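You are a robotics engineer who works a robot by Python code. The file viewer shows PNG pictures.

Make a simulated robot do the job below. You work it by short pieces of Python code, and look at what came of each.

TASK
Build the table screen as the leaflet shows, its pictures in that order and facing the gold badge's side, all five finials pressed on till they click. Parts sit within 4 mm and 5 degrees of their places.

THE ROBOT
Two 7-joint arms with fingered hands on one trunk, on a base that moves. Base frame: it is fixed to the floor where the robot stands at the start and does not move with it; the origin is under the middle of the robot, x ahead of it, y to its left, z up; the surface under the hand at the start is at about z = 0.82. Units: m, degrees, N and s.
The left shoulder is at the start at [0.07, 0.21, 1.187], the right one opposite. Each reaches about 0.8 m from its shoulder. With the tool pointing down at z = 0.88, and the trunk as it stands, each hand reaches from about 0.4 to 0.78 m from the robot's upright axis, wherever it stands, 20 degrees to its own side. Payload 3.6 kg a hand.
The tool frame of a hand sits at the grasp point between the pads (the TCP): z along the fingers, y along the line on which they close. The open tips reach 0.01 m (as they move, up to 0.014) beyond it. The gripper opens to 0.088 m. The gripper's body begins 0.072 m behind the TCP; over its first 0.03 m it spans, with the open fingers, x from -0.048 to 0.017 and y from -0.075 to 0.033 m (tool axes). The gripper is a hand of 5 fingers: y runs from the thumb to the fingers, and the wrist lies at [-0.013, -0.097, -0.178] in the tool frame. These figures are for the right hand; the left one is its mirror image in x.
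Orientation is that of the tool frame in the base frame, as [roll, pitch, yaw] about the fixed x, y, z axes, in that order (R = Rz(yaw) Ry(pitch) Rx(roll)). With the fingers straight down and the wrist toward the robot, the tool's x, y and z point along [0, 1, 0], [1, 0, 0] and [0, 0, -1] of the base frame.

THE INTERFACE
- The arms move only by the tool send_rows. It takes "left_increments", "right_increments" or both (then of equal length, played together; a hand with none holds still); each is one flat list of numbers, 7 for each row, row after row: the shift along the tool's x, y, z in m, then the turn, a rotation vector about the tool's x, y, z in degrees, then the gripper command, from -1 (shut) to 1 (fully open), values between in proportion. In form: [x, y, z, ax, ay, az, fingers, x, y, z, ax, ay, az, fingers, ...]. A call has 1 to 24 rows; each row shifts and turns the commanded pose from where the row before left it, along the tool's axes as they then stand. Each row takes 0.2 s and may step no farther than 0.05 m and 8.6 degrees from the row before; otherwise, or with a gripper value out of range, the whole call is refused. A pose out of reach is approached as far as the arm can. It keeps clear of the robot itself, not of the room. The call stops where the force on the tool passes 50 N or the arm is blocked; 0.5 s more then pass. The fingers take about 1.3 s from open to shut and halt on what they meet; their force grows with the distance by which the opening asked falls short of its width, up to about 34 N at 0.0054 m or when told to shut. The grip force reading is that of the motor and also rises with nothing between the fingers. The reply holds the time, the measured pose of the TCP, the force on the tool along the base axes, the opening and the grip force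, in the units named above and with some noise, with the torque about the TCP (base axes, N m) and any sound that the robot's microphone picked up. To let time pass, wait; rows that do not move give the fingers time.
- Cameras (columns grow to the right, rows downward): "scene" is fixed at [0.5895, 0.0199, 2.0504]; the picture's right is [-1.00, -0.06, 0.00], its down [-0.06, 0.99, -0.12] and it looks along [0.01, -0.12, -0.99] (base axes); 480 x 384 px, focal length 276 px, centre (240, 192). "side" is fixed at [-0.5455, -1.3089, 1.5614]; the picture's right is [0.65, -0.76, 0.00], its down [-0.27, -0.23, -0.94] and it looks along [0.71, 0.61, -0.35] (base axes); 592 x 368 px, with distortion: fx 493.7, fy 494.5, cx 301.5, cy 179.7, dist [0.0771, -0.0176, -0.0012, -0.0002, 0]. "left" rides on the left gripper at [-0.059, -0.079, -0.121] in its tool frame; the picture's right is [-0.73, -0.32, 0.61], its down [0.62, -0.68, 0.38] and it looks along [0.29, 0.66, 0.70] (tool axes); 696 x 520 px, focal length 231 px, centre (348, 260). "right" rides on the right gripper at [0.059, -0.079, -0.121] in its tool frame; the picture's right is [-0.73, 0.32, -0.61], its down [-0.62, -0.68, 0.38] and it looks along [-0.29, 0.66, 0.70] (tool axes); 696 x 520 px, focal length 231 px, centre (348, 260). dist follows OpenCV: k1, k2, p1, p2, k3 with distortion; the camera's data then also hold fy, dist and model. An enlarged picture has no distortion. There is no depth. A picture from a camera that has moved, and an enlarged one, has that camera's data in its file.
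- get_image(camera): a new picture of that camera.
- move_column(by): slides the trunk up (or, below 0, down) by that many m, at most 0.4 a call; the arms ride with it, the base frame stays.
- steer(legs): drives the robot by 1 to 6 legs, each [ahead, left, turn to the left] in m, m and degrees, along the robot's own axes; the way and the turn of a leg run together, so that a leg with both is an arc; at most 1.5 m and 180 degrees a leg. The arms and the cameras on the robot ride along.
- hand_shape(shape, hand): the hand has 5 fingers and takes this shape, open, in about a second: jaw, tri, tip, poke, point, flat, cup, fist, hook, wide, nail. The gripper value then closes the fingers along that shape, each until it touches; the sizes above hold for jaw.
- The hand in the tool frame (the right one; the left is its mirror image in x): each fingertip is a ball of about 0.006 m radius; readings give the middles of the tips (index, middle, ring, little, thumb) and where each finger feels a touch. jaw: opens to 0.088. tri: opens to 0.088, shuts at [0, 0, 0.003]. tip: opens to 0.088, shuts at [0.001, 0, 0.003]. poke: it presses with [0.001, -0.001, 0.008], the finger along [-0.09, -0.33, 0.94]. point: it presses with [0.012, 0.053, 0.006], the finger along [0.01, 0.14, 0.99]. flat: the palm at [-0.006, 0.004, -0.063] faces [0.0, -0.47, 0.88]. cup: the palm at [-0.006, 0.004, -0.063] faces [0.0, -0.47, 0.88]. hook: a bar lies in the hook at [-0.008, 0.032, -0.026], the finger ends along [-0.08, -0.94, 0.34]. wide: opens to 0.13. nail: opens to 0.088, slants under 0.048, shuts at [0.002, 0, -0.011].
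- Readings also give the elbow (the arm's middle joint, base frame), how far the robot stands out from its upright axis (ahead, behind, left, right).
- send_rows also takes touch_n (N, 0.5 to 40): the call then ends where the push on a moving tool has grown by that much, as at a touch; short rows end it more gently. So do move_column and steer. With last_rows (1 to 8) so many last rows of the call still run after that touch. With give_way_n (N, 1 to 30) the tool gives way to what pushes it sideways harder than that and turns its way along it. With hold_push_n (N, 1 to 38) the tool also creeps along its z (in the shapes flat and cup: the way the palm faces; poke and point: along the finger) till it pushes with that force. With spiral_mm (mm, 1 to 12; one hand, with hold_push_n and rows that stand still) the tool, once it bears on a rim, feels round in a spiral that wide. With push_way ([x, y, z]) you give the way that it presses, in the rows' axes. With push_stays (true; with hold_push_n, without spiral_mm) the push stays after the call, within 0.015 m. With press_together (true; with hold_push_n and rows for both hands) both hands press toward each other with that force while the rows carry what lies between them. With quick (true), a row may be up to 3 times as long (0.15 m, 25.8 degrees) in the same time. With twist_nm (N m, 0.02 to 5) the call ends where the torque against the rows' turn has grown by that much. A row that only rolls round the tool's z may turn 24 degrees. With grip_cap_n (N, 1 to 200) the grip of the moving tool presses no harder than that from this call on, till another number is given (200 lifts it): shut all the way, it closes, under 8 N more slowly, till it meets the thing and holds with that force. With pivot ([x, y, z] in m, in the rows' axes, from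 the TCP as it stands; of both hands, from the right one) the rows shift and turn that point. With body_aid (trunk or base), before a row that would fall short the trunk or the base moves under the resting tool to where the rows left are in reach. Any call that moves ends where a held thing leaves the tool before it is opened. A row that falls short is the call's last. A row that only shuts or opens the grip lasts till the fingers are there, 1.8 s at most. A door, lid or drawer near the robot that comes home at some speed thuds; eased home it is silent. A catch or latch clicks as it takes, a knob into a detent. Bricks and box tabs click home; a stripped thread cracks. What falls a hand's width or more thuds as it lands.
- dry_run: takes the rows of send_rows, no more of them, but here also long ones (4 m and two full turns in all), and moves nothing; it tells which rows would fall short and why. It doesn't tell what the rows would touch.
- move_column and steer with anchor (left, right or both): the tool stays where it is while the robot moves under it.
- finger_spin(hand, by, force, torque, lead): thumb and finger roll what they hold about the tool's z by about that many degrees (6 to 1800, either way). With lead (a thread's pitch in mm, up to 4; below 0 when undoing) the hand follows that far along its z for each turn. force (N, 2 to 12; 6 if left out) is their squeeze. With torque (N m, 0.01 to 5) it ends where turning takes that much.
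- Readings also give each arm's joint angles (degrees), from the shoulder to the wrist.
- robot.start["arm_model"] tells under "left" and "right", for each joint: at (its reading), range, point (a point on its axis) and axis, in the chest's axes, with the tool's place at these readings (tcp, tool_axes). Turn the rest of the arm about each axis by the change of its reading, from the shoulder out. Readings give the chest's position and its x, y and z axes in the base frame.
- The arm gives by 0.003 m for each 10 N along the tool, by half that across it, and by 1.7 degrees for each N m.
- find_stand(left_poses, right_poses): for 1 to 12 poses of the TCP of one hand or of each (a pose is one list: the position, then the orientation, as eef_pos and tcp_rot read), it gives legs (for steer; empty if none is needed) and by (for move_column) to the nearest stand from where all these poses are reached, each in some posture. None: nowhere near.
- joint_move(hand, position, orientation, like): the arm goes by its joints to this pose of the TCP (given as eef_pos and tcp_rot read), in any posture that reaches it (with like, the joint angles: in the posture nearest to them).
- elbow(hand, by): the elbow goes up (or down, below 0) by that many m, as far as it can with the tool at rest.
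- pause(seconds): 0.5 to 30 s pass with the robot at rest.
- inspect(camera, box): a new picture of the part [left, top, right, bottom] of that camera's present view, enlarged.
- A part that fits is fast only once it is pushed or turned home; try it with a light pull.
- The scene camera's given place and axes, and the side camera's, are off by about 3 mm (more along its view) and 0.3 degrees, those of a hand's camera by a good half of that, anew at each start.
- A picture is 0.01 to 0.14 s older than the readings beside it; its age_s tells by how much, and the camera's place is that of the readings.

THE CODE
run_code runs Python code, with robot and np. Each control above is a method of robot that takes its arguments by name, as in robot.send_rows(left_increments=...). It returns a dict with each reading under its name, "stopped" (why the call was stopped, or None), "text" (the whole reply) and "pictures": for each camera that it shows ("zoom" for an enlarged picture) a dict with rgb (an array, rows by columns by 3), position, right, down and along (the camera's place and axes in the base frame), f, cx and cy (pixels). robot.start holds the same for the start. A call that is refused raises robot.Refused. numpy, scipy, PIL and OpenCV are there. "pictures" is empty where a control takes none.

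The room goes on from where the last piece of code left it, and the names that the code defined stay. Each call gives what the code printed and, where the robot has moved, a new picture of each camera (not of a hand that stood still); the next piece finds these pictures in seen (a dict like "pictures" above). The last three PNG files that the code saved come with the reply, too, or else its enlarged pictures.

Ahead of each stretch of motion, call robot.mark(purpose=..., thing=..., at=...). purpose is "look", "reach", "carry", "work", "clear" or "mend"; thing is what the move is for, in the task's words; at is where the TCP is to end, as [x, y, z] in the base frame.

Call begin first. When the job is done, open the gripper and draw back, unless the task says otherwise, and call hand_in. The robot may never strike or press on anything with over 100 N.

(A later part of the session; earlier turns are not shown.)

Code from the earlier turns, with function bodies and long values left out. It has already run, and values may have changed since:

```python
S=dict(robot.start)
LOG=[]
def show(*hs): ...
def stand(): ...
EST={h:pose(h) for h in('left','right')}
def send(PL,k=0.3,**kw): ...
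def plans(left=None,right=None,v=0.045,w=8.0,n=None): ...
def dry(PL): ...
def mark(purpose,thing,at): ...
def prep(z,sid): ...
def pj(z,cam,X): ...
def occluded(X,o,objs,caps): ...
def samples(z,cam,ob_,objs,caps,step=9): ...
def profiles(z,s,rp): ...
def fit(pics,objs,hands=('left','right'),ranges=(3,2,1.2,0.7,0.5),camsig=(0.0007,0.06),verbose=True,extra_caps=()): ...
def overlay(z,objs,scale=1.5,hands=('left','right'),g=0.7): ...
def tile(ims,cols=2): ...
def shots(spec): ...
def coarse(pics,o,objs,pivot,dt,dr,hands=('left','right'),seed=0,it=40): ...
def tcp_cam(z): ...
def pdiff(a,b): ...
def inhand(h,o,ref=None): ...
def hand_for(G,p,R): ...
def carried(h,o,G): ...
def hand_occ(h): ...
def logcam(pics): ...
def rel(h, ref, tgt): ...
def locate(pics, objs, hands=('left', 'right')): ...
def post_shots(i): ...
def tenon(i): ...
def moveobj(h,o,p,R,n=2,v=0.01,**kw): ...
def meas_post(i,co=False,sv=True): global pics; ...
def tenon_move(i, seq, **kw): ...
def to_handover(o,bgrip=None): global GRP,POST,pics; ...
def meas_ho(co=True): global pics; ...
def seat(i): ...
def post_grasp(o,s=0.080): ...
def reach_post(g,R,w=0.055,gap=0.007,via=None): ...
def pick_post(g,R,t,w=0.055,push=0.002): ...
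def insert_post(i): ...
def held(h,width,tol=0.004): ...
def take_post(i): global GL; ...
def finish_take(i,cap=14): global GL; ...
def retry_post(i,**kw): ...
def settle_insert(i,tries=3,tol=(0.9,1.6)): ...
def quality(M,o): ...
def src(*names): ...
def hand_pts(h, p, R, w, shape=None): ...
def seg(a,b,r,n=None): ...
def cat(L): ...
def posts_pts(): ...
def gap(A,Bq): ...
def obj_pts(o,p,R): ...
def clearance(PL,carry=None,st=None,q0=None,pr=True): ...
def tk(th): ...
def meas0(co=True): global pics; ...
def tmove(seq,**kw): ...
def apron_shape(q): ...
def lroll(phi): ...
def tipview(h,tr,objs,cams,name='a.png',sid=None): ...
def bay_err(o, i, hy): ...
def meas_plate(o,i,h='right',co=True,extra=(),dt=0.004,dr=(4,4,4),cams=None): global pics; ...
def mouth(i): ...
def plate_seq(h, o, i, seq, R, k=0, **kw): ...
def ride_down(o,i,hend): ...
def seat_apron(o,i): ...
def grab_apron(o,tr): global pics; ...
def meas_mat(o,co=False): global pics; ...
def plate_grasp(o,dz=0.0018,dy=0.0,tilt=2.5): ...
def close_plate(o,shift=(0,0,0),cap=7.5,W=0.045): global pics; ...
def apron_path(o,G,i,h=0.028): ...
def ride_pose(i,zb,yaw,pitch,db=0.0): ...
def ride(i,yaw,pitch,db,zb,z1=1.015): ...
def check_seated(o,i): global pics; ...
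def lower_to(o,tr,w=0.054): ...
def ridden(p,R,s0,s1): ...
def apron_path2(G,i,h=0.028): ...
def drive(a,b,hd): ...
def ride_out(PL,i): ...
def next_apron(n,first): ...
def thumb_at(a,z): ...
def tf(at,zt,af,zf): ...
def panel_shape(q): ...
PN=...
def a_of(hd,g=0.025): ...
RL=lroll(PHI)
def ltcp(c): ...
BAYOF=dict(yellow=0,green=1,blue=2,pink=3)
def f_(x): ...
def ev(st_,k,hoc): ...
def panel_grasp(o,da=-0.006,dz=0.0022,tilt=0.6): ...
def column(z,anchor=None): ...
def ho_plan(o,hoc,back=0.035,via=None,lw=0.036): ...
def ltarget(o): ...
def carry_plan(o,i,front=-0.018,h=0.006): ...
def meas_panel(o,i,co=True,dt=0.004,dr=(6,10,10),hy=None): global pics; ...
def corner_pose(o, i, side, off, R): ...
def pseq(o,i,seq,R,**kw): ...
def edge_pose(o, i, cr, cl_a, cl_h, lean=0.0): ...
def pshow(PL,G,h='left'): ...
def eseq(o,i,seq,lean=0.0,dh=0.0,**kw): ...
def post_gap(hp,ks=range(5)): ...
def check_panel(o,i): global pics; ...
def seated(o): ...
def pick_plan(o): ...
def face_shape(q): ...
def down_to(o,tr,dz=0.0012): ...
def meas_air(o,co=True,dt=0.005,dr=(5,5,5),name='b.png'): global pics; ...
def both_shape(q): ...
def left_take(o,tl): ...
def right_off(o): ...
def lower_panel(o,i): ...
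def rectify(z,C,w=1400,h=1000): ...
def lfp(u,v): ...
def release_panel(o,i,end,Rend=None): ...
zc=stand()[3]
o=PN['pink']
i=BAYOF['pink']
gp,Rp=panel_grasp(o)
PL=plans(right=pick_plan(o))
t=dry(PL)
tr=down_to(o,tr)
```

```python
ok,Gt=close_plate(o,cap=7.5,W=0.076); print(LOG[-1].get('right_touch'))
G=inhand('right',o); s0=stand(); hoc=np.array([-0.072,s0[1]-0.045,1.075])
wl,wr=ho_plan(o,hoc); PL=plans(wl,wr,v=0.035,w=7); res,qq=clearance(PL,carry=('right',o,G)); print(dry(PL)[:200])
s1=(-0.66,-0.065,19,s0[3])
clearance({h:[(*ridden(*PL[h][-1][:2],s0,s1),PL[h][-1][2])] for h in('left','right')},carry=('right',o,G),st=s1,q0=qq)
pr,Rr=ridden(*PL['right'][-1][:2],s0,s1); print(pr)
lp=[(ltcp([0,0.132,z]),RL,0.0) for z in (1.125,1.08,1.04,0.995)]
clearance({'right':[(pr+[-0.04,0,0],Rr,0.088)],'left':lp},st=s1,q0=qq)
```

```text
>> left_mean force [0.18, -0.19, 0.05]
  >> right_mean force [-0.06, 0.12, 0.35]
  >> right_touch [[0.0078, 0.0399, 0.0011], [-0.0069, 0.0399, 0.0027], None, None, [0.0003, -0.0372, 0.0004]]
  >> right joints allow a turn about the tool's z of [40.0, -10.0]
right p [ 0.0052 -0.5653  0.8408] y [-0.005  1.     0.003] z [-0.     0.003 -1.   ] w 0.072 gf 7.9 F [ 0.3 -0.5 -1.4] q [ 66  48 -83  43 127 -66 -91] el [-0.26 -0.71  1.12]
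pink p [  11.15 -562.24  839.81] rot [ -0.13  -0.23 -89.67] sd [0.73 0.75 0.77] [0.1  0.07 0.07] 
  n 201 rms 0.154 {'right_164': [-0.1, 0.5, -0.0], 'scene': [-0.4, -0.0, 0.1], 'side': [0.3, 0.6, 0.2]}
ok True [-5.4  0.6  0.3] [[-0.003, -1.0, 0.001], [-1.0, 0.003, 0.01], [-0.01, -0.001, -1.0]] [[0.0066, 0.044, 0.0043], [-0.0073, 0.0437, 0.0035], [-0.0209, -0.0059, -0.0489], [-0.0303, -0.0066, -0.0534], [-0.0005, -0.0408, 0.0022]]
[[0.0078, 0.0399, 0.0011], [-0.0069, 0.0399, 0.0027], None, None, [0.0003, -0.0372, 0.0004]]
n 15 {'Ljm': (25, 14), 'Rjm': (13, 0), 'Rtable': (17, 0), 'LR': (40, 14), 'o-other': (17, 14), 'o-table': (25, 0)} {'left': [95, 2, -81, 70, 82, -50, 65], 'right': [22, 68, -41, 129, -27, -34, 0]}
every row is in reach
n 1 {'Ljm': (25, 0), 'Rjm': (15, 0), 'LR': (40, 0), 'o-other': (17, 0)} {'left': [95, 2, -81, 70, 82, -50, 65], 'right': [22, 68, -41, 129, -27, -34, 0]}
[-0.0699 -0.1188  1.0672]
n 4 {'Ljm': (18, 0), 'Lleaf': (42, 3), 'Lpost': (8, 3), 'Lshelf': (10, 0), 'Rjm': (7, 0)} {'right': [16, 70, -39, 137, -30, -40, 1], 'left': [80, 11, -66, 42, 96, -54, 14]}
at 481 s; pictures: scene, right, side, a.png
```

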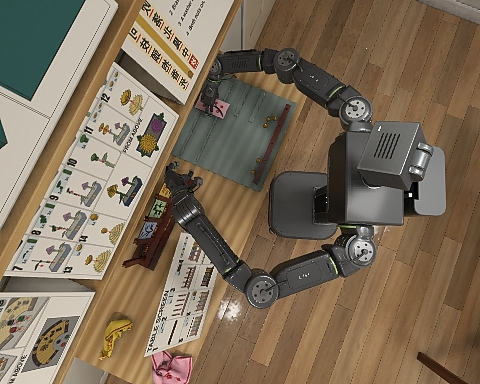

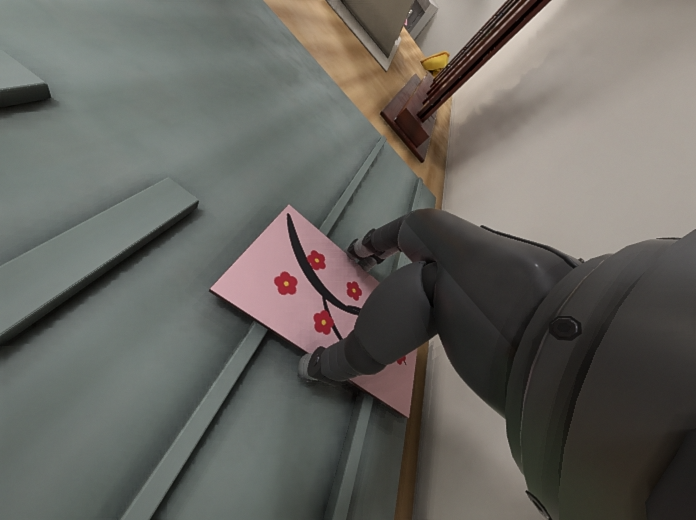

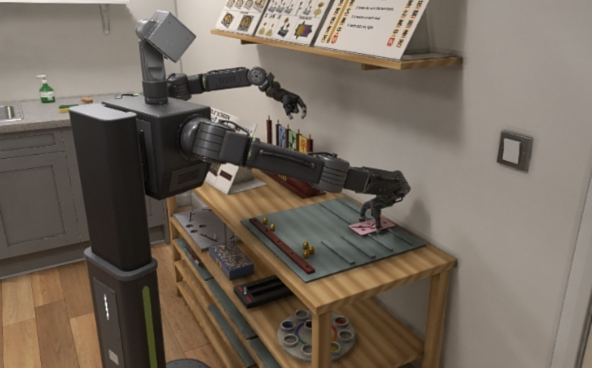

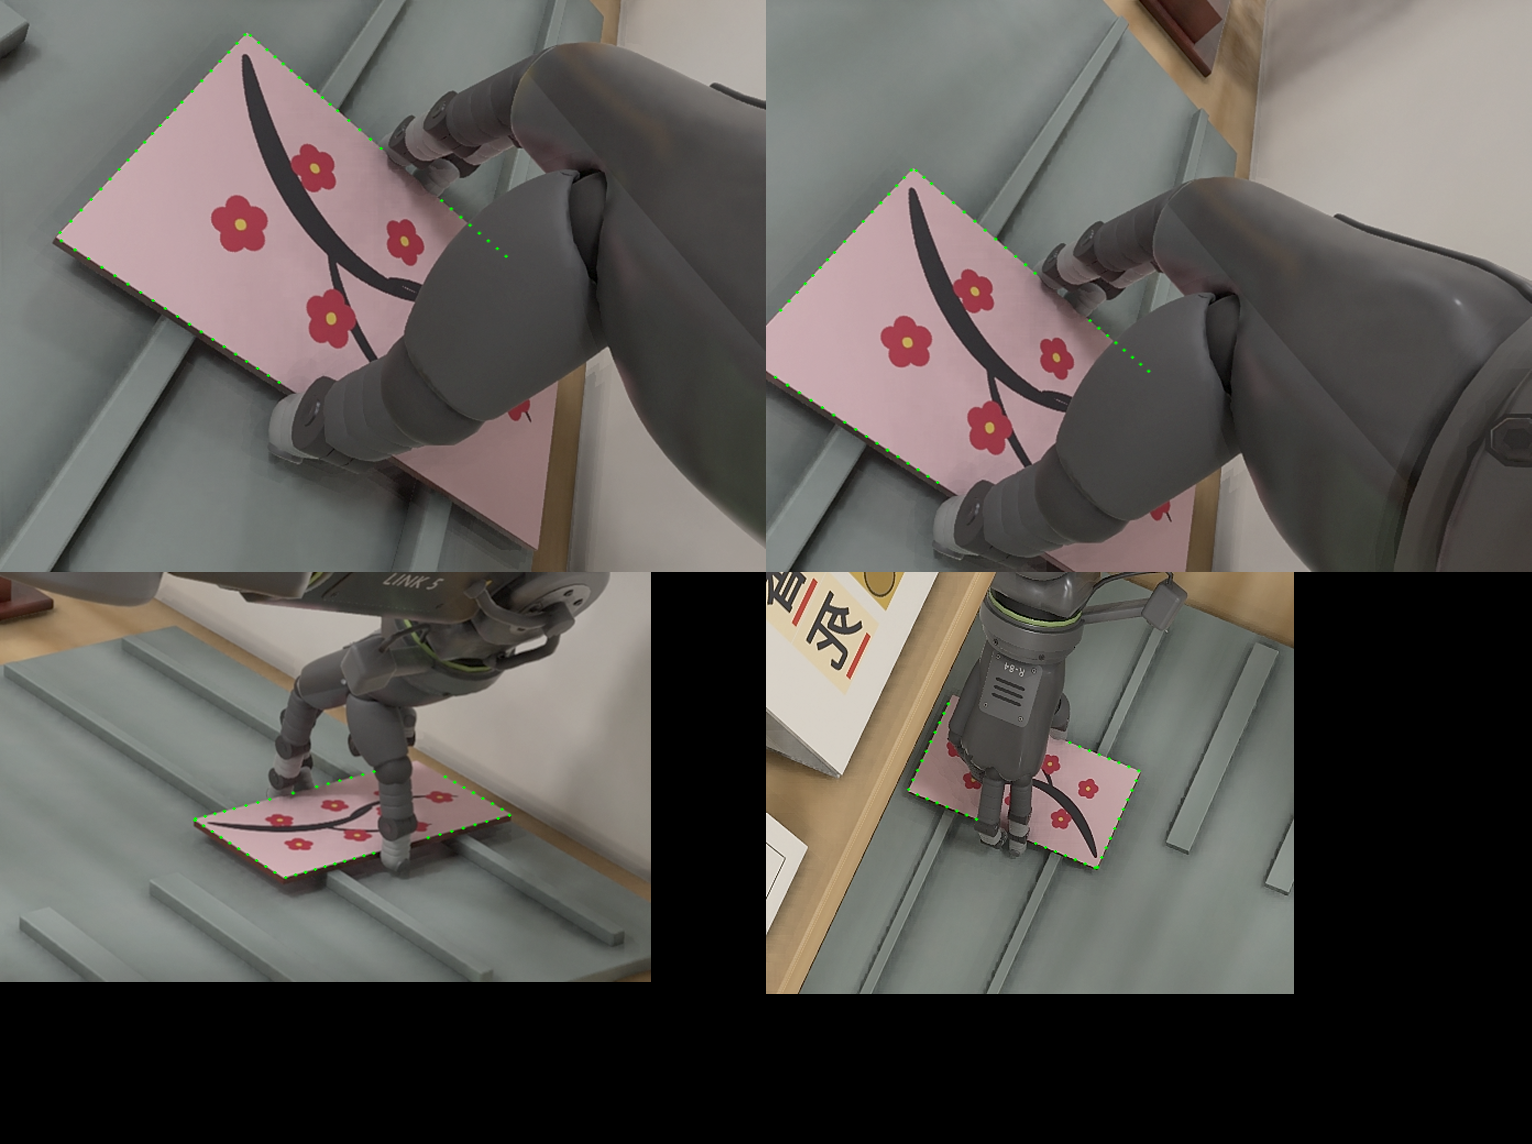

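```python
mark('carry','pink picture panel',[-0.07,-0.119,1.067])
send(PL); carried('right',o,G); print(LOG[-1].get('right_touch'))
assert held('right',0.076)
drive(*s1[:3]); carried('right',o,G); show(); print(LOG[-1].get('right_touch'))
tl,tr=meas_air(o)
```

```text
>> right_touch [[0.0076, 0.0398, 0.0012], [-0.0068, 0.04, 0.0029], None, None, [-0.0004, -0.0385, 0.0012]]
  >> left joints allow a turn about the tool's z of [80.0, -60.0]
  >> right joints allow a turn about the tool's z of [190.0, -110.0]
[[0.0076, 0.0398, 0.0012], [-0.0068, 0.04, 0.0029], None, None, [-0.0004, -0.0385, 0.0012]]
  >> right_touch [[0.0076, 0.0401, 0.0003], [-0.0081, 0.0394, 0.004], None, None, [0.0, -0.0375, 0.0008]]
stand [-0.6578 -0.0635 19.      1.2043]
left off plan by [-3.7 -5.5  1.1] [ 0.03 -0.08 -0.21]
right off plan by [-2.6 -6.9  0.1] [-0.07  0.08 -0.27]
left p [-0.0702 -0.083   1.1633] y [ 1.    -0.016  0.001] z [-0.009 -0.616 -0.788] w 0.0339 gf 0.1 F [ 0.5 -0.1 -0.1] q [105   4 -94  73  93 -42  68] el [-0.38  0.25  1.28]
right p [-0.07   -0.1246  1.0675] y [ 0.017  1.    -0.002] z [ 1.    -0.017 -0.002] w 0.0724 gf 6.7 F [-0.1  0.4  0. ] q [ 56  75 -79 131 -34 -42  17] el [-0.35 -0.48  1.15]
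[[0.0076, 0.0401, 0.0003], [-0.0081, 0.0394, 0.004], None, None, [0.0, -0.0375, 0.0008]]
(array([ 0.0011,  0.0022, -0.0006,  0.4816,  1.587 ,  0.3591]), np.float64(-900.6))
pink p [ -67.57 -120.64 1074.68] rot [ 67.59 -69.1  -71.29] sd [0.08 0.09 0.12] [0.08 0.06 0.08] 
  n 1623 rms 0.4 {'left_165': [-1.8, -0.8, 1.2], 'right_165': [1.5, -0.2, 2.4], 'scene': [-0.1, -0.0, 0.0], 'side': [0.2, 0.4, -0.3]}
L off (array([0.34, 0.32, 0.39]), array([0.01, 0.1 , 0.2 ])) R off (array([1.47, 3.69, 2.17]), array([0.19, 0.06, 0.19])) R [ 0.25  1.54 -1.56]
at 487 s; pictures: scene, right, left, side, b.png
```

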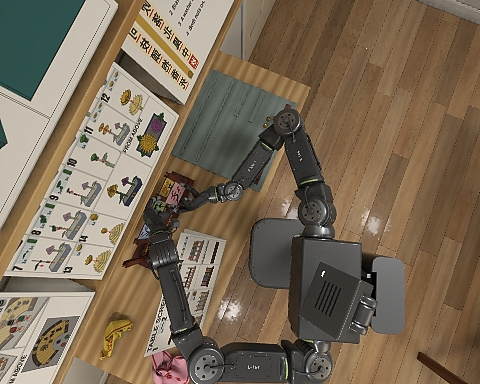

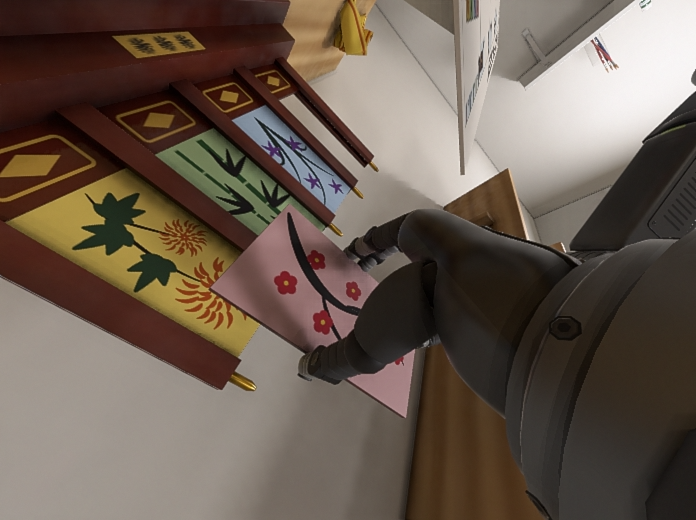

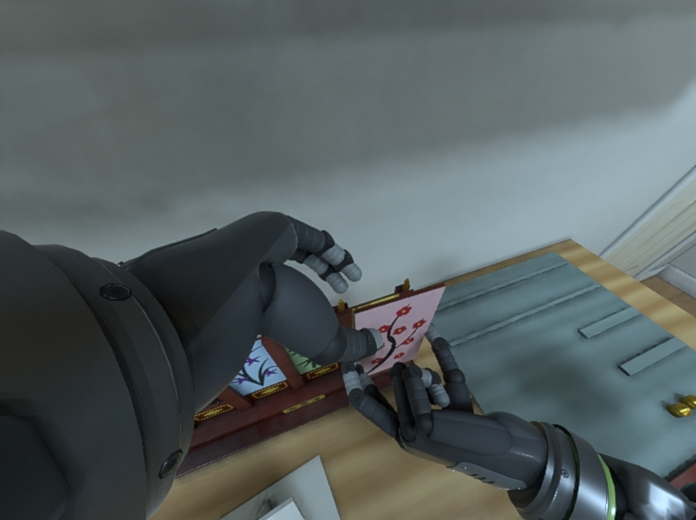

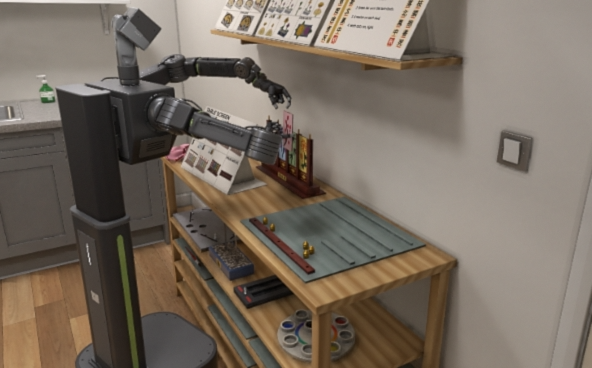

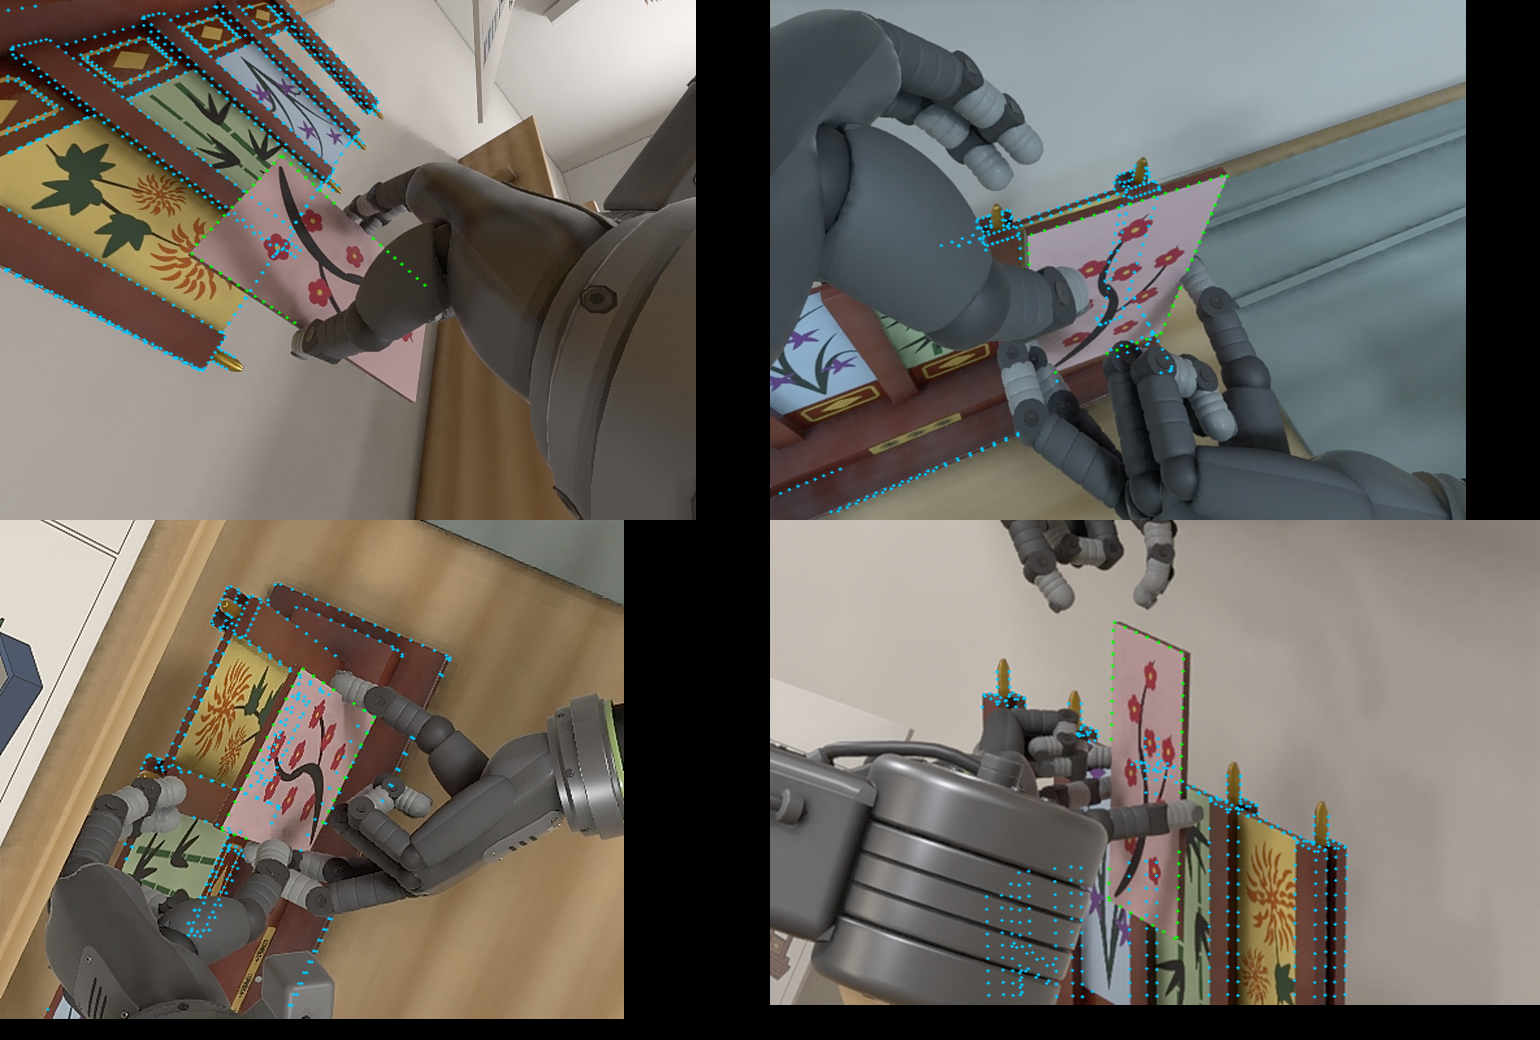

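```python
o.shape=both_shape
left_take(o,tl)
t=LOG[-1].get('left_touch'); okL=bool(t and t[0] and t[1] and t[4] and S['left_finger_force']>3.5 and 0.002<(t[0][1]+t[1][1])/2-t[4][1]<0.006); print(okL)
if okL:
    right_off(o)
    tl,tr=meas_air(o,dt=0.007,dr=(8,8,8))
    GL,wl=carry_plan(o,i,front=-0.023,h=0.007); print(GL[0]*1000)
    PL=plans(left=wl,v=0.032,w=5); res,_=clearance(PL,carry=('left',o,GL)); print(dry(PL)[:100],PL['left'][-1][0])
    ph,Rh=hand_for(GL,*edge_pose(o,i,[0,0,4],0,4,0)); clearance({'left':PL['left']+[(ph,Rh,0.0)]})
```

```text
n 5 {'Ljm': (21, 4), 'Rjm': (14, 0), 'LR': (20, 4)} {'left': [94, -2, -83, 67, 82, -49, 65]}
  >> left_mean force [0.08, -0.14, -0.14]
  >> left_touch [[-0.0082, -0.0001, 0.0042], [0.0072, 0.0005, 0.0029], None, None, [0.0002, -0.0033, 0.0021]]
  >> right_mean force [-0.11, 0.41, -0.37]
  >> right_touch [[0.0074, 0.039, 0.0016], [-0.0087, 0.0387, 0.0023], None, None, [0.0008, -0.0369, 0.0008]]
  >> left joints allow a turn about the tool's z of [70.0, -50.0]
left p [-0.0649 -0.1029  1.1341] y [ 0.999 -0.025 -0.023] z [-0.034 -0.617 -0.787] w 0.0005 gf 4.8 F [-0.1  0.1  0.5] q [102   0 -94  69  92 -41  67] el [-0.37  0.23  1.26]
right p [-0.0705 -0.1209  1.0676] y [ 0.019  1.    -0.004] z [ 1.    -0.019 -0.003] w 0.0731 gf 7.7 F [ 0.8  1.3 -0.1] q [ 56  75 -79 131 -34 -42  16] el [-0.35 -0.48  1.15]
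[[-0.0082, -0.0001, 0.0042], [0.0072, 0.0005, 0.0029], None, None, [0.0002, -0.0033, 0.0021]] [[0.0074, 0.039, 0.0016], [-0.0087, 0.0387, 0.0023], None, None, [0.0008, -0.0369, 0.0008]] [[-0.0077, 0.004, 0.0044], [0.0069, 0.0048, 0.0032], [0.0212, -0.0057, -0.0503], [0.0302, -0.0074, -0.0555], [0.0003, -0.009, 0.0018]]
True
  >> left_touch [[-0.0077, -0.0009, 0.0027], [0.0084, 0.0002, 0.0026], None, None, [-0.0003, -0.0045, 0.0041]]
  >> right joints allow a turn about the tool's z of [180.0, -70.0]
[[-0.0077, -0.0009, 0.0027], [0.0084, 0.0002, 0.0026], None, None, [-0.0003, -0.0045, 0.0041]] [[-0.0074, 0.0032, 0.0029], [0.0067, 0.0068, 0.0031], [0.021, -0.0048, -0.0543], [0.0309, -0.0054, -0.058], [-0.0002, -0.0083, 0.002]]
(array([-0.0009,  0.0024,  0.0005, -0.1894, -2.7147, -7.2738]), np.float64(-1887.0))
pink p [ -68.43 -118.11 1074.95] rot [ 65.96 -76.42 -75.23] sd [0.07 0.08 0.11] [0.06 0.03 0.06] 
  n 1912 rms 0.343 {'left_166': [-1.0, -0.7, 0.7], 'right_166': [1.1, 1.0, 3.0], 'scene': [0.3, -0.4, -0.7], 'side': [0.2, 0.3, -0.1]}
L off (array([ 0.53,  2.22, -0.08]), array([-0.35, -0.09,  0.4 ])) R off (array([3.04, 3.65, 2.44]), array([0.11, 0.05, 0.16])) R [ 0.2  -1.19 -8.75]
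[25.3146 -0.6643 55.137 ]
n 10 {'Ljm': (22, 9), 'Lshelf': (15, 9), 'Rjm': (6, 0), 'o-other': (29, 2), 'o-post': (15, 9)} {'left': [95, 17, -75, 56, 97, -59, 38]}
every row is in reach [-0.0229  0.146   1.1837]
n 11 {'Ljm': (21, 10), 'Lshelf': (10, 10), 'Rjm': (6, 0)} {'left': [95, 11, -73, 43, 98, -60, 31]}
at 492 s; pictures: scene, right, left, side, b.png
```

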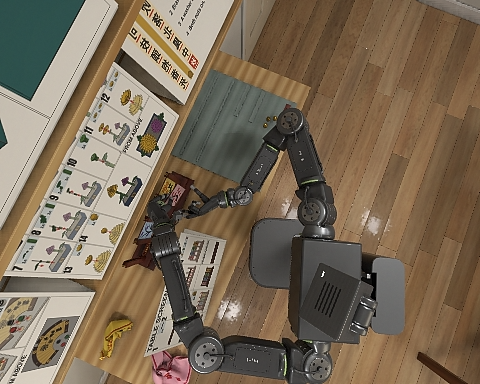

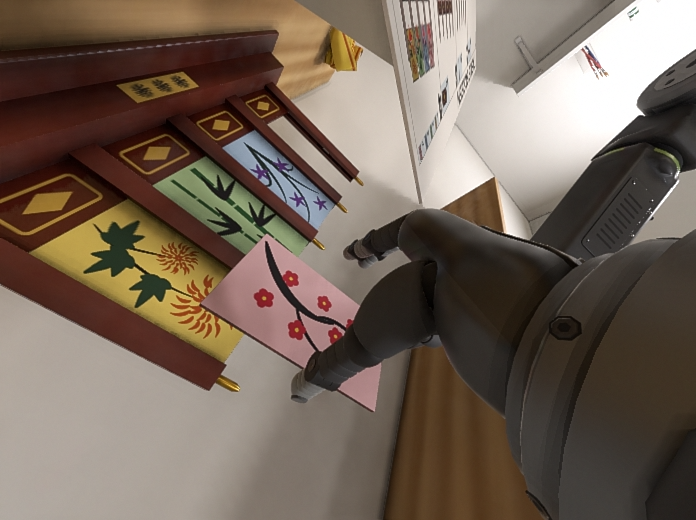

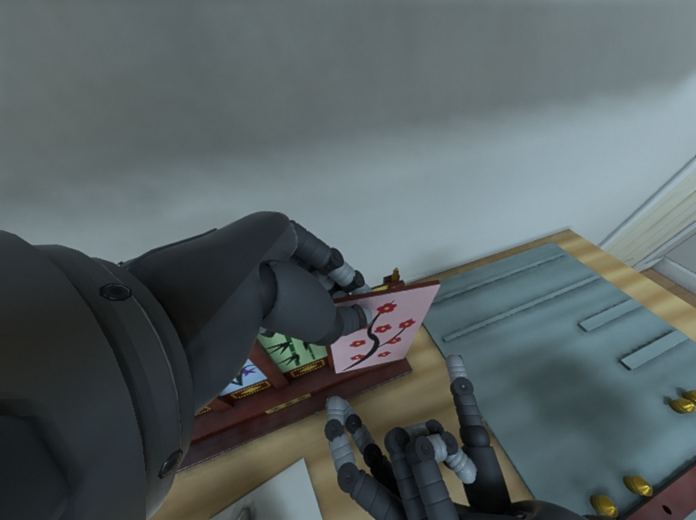

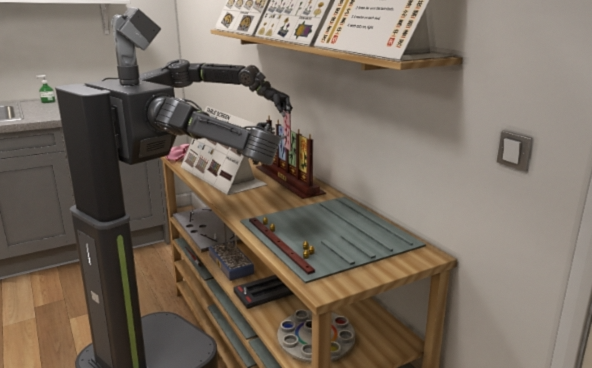

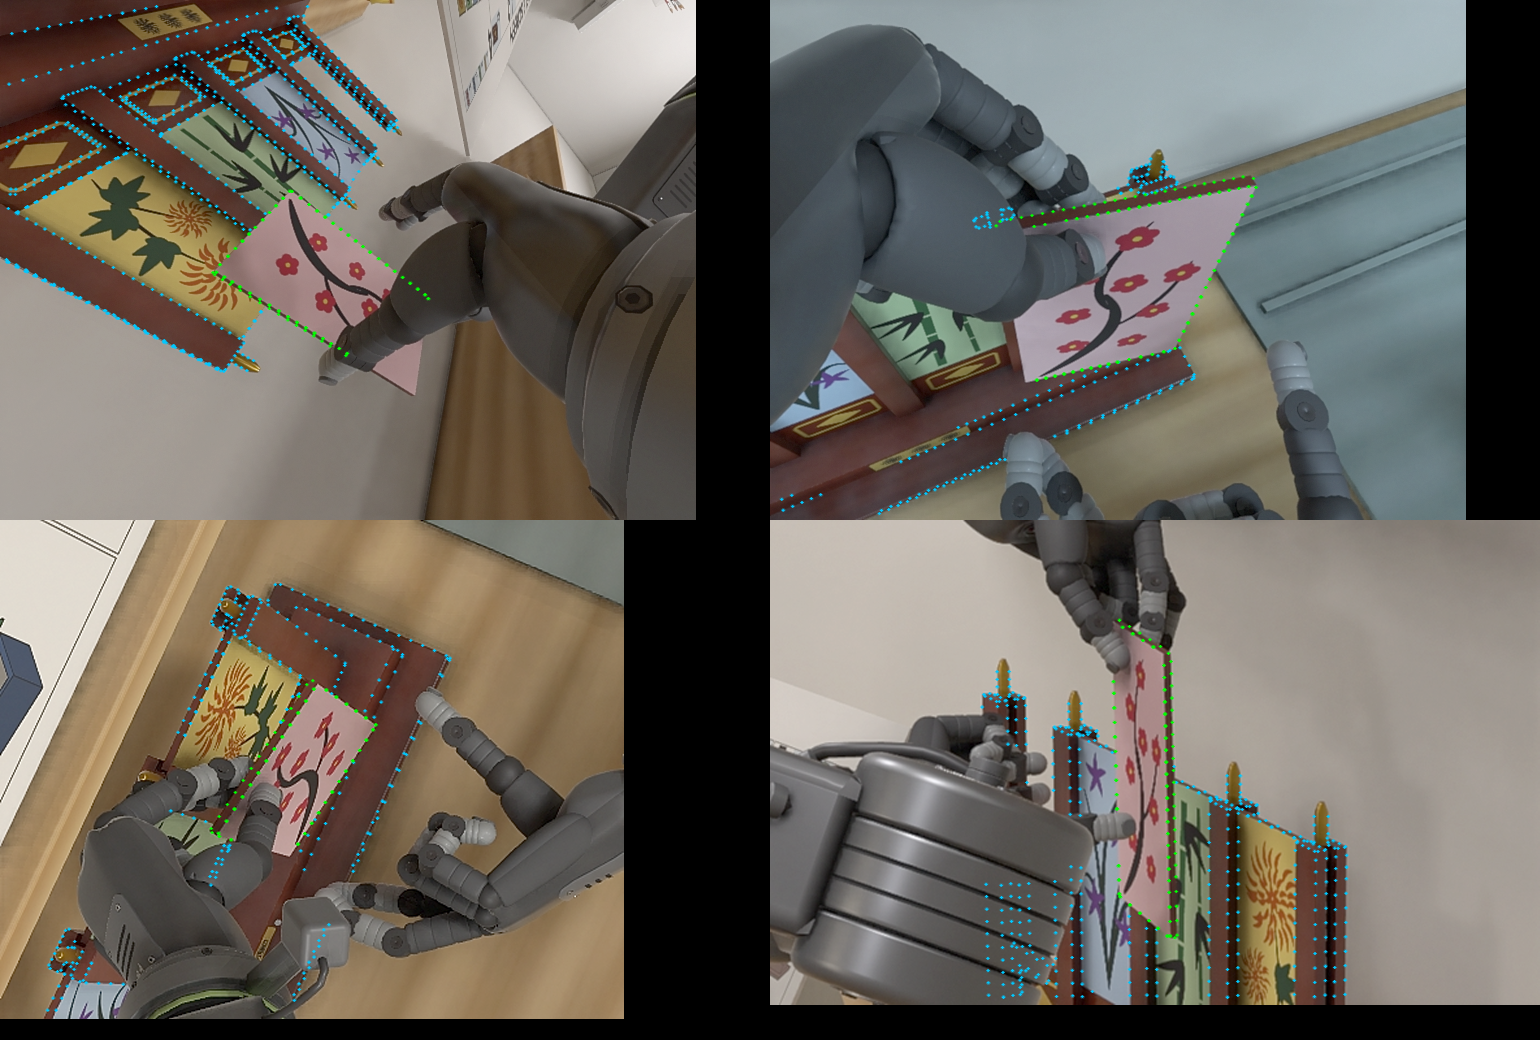

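```python
mark('carry','pink picture panel',ph+[0,0,-0.12])
send(PL); carried('left',o,GL); show('left'); print(S['left_fingertips'])
meas_panel(o,i)
```

```text
>> left_touch [[-0.009, 0.0, 0.0031], [0.0078, 0.0007, 0.0028], None, None, [-0.0017, -0.0043, 0.0021]]
  >> left joints allow a turn about the tool's z of [50.0, -50.0]
left p [-0.0242  0.1482  1.1829] y [ 0.992  0.12  -0.047] z [ 0.038 -0.62  -0.783] w 0.0015 gf 4.9 F [-0.3 -0.3 -0.8] q [100  20 -85  58 106 -54  38] el [-0.41  0.33  1.26]
[[-0.0074, 0.0032, 0.0029], [0.0067, 0.0068, 0.0031], [0.021, -0.0048, -0.0543], [0.0309, -0.0054, -0.058], [-0.0013, -0.0082, 0.0023]]
(array([-0.0008, -0.0016, -0.0001,  0.9609,  1.8584, -0.4148]), np.float64(-3474.6))
pink p [ -27.6   131.94 1124.23] rot [ 68.32 -67.78 -70.92] sd [0.07 0.1  0.07] [0.05 0.03 0.04] 
  n 3455 rms 0.387 {'left_167': [-0.6, -0.9, 1.4], 'right_167': [1.2, 1.3, 1.4], 'scene': [-0.2, -0.5, 0.0], 'side': [-0.1, -0.4, -0.1]}
bay [[-28.67   1.14   5.92]
 [-28.01   1.05   7.17]] 1.83 [[-0.009, 0.0, 0.0031], [0.0078, 0.0007, 0.0028], None, None, [-0.0017, -0.0043, 0.0021]]
in hand [24.5 -2.8 56.1] [3.83 1.27 6.25] R [ 0.75  1.83 -0.37]
at 495 s; pictures: scene, left, side, b.png
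```

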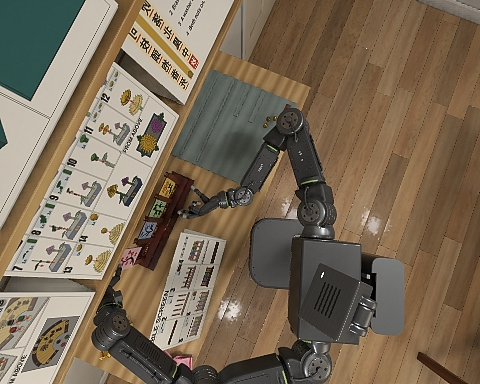

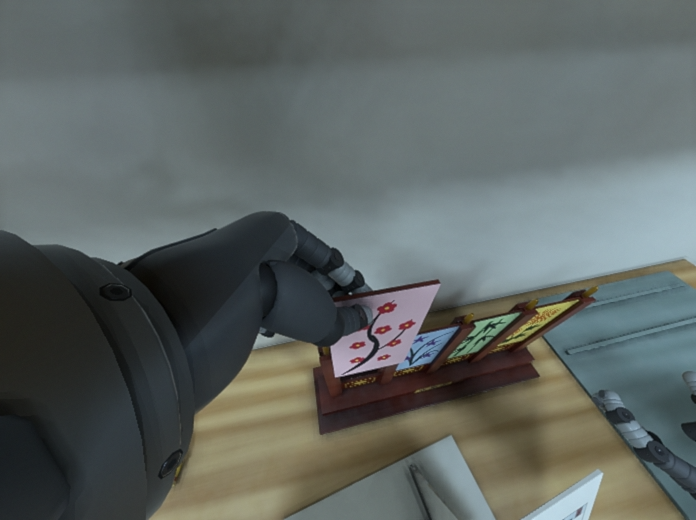

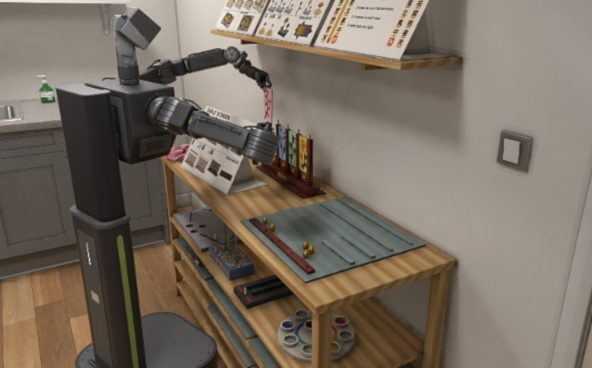

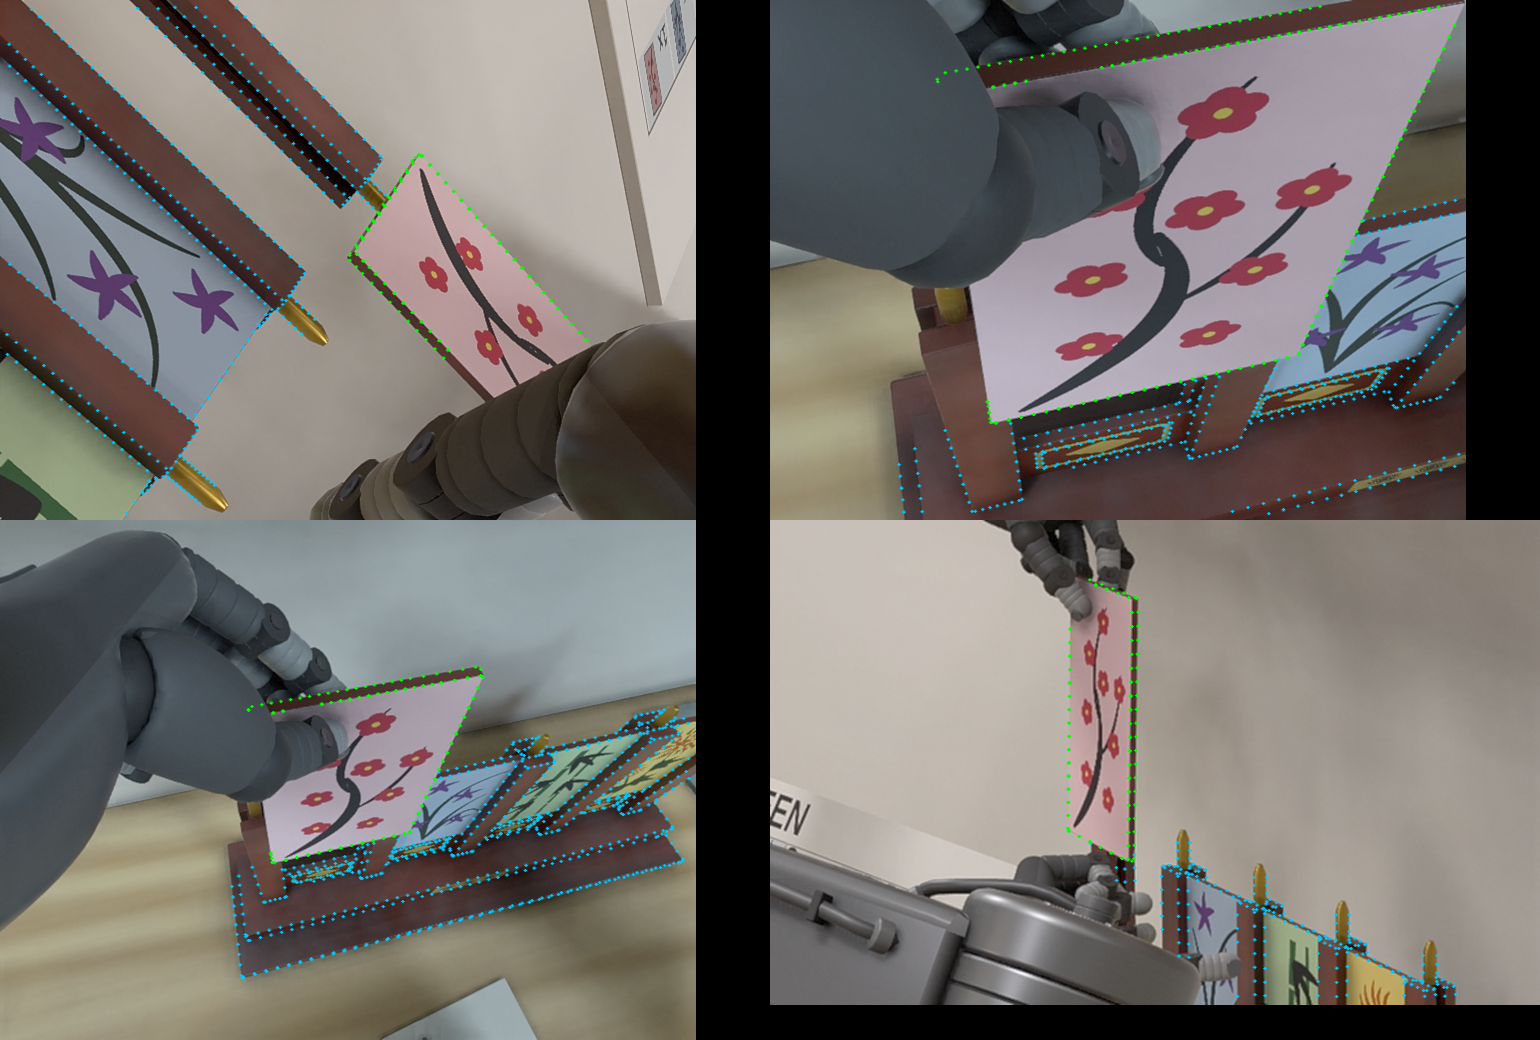

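```python
seq=[(-22,0.2,5.5),(-13,0,4.4),(-5,0,3.5),(-0.5,0,3),(0,0,2.8)]
G=inhand('left',o); PL={'left':[(*hand_for(G,*edge_pose(o,i,s,s[0],s[2]+0.5,0)),0.0) for s in seq]}; res,_=clearance(PL); assert res['Lshelf'][0]>0.008
eseq(o,i,seq,lean=0.0,dh=0.5); show('left'); print(S['left_fingertips'])
meas_panel(o,i,dr=(4,6,6))
```

```text
n 5 {'Ljm': (23, 4), 'Lshelf': (16, 3), 'Rjm': (6, 0)} {'left': [94, 12, -72, 46, 97, -58, 33]}
  >> left_touch [[-0.0081, -0.0001, 0.0035], [0.0076, 0.0006, 0.0032], None, None, [-0.0021, -0.0042, 0.0023]]
  >> left joints allow a turn about the tool's z of [40.0, -40.0]
left p [0.0001 0.1474 1.1786] y [ 0.992  0.128 -0.016] z [ 0.067 -0.622 -0.78 ] w 0.0016 gf 4.6 F [-0.  -0.2  0. ] q [ 98  15 -83  49 107 -54  32] el [-0.39  0.31  1.25]
[[-0.0074, 0.0032, 0.0029], [0.0067, 0.0068, 0.0031], [0.021, -0.0048, -0.0543], [0.0309, -0.0054, -0.058], [-0.0013, -0.0082, 0.0023]]
(array([ 0.0007,  0.0002, -0.0004,  0.3049,  0.3837,  0.1065]), np.float64(-2937.1))
pink p [  -1.28  131.92 1120.3 ] rot [ 69.58 -68.58 -69.81] sd [0.05 0.07 0.07] [0.05 0.03 0.05] 
  n 3654 rms 0.38 {'left_168': [-0.2, -0.3, 0.2], 'right_168': [1.3, 1.4, 1.2], 'scene': [-0.2, -0.2, 0.1], 'side': [-0.1, -0.3, -0.2]}
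bay [[-0.17  0.97  2.03]
 [-0.15  0.88  3.16]] 0.33 [[-0.0081, -0.0001, 0.0035], [0.0076, 0.0006, 0.0032], None, None, [-0.0021, -0.0042, 0.0023]]
in hand [24.7 -2.9 56.1] [4.07 1.45 6.18] R [0.66 0.33 0.1 ]
at 496 s; pictures: scene, left, side, b.png
```

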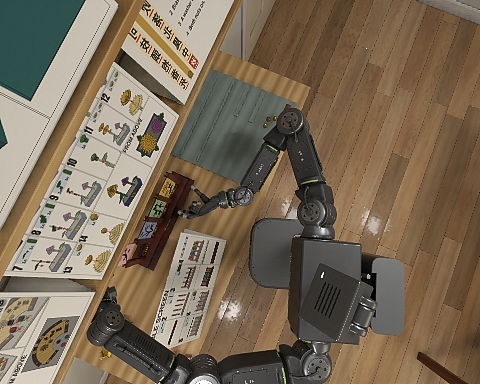

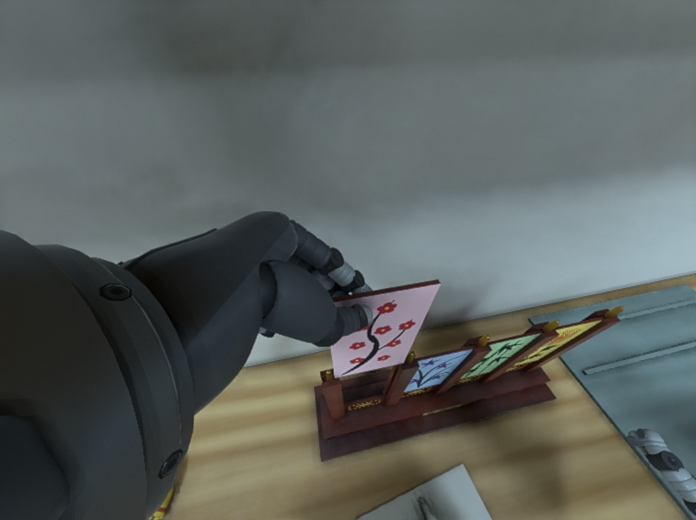

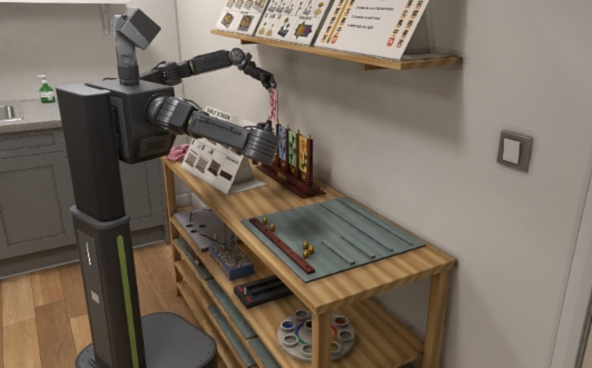

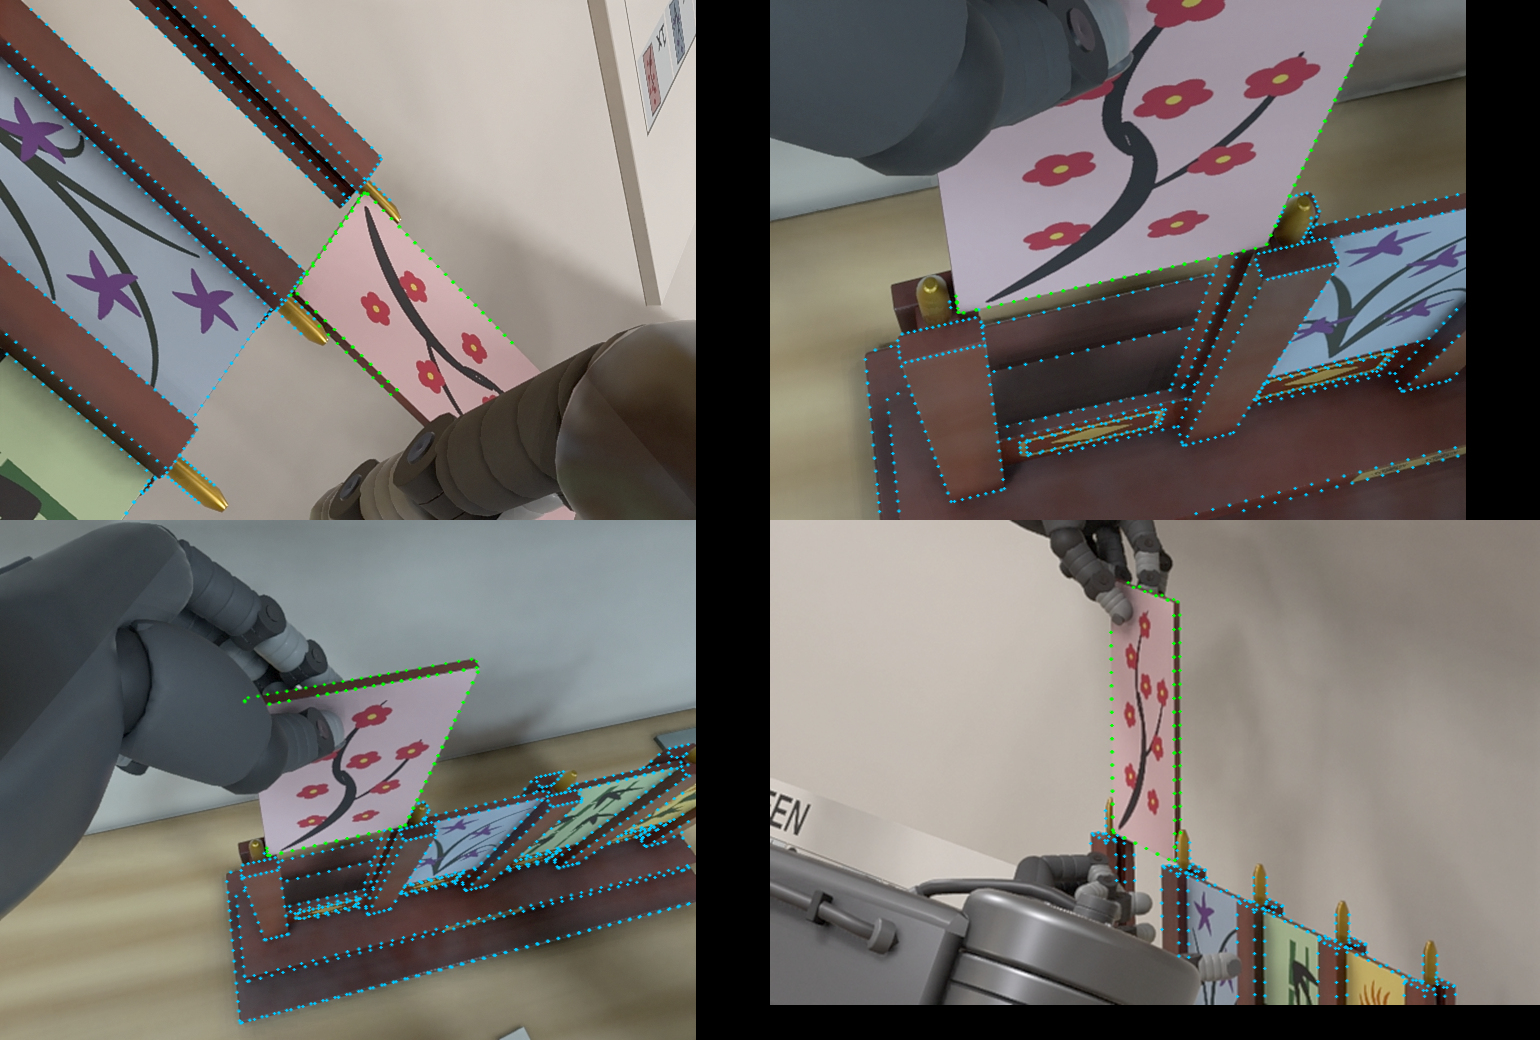

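```python
eseq(o,i,[(0.15,0.25,1.6),(0.15,0.25,0.5),(0.15,0.25,-1.2),(0.15,0.25,-3.5)],lean=0.3,dh=1.0); show('left'); print(S['left_fingertips'])
meas_panel(o,i,dr=(4,6,6))
```

```text
>> left_touch [[-0.0066, 0.0003, 0.0022], [0.007, 0.0025, 0.0031], None, None, [-0.0007, -0.0044, 0.003]]
  >> left joints allow a turn about the tool's z of [40.0, -40.0]
left p [0.0005 0.1461 1.1745] y [ 0.992  0.129 -0.015] z [ 0.069 -0.622 -0.78 ] w 0.0 gf 4.6 F [-0.1  0.9  1.5] q [ 98  15 -83  49 106 -53  33] el [-0.4   0.3   1.25]
[[-0.0074, 0.0032, 0.0029], [0.0073, 0.0062, 0.0042], [0.021, -0.0048, -0.0543], [0.0309, -0.0054, -0.058], [-0.0013, -0.0082, 0.0023]]
(array([-0.0001,  0.0013,  0.001 , -3.6103, -0.8692, -1.7119]), np.float64(-2562.1))
pink p [  -0.72  128.65 1116.65] rot [ 66.92 -72.08 -68.18] sd [0.06 0.09 0.08] [0.06 0.03 0.05] 
  n 3228 rms 0.409 {'left_169': [-0.2, 0.1, 1.2], 'right_169': [1.8, 0.3, 1.6], 'scene': [-0.0, 0.2, -0.6], 'side': [-0.1, 0.0, -0.1]}
bay [[ 0.28 -6.45  0.68]
 [ 2.62 -6.65 -2.64]] -0.59 [[-0.0066, 0.0003, 0.0022], [0.007, 0.0025, 0.0031], None, None, [-0.0007, -0.0044, 0.003]]
in hand [21.6 -3.  57.2] [ 4.76 -1.9   7.94] R [-2.7  -0.56 -1.63]
at 498 s; pictures: scene, left, side, b.png
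```

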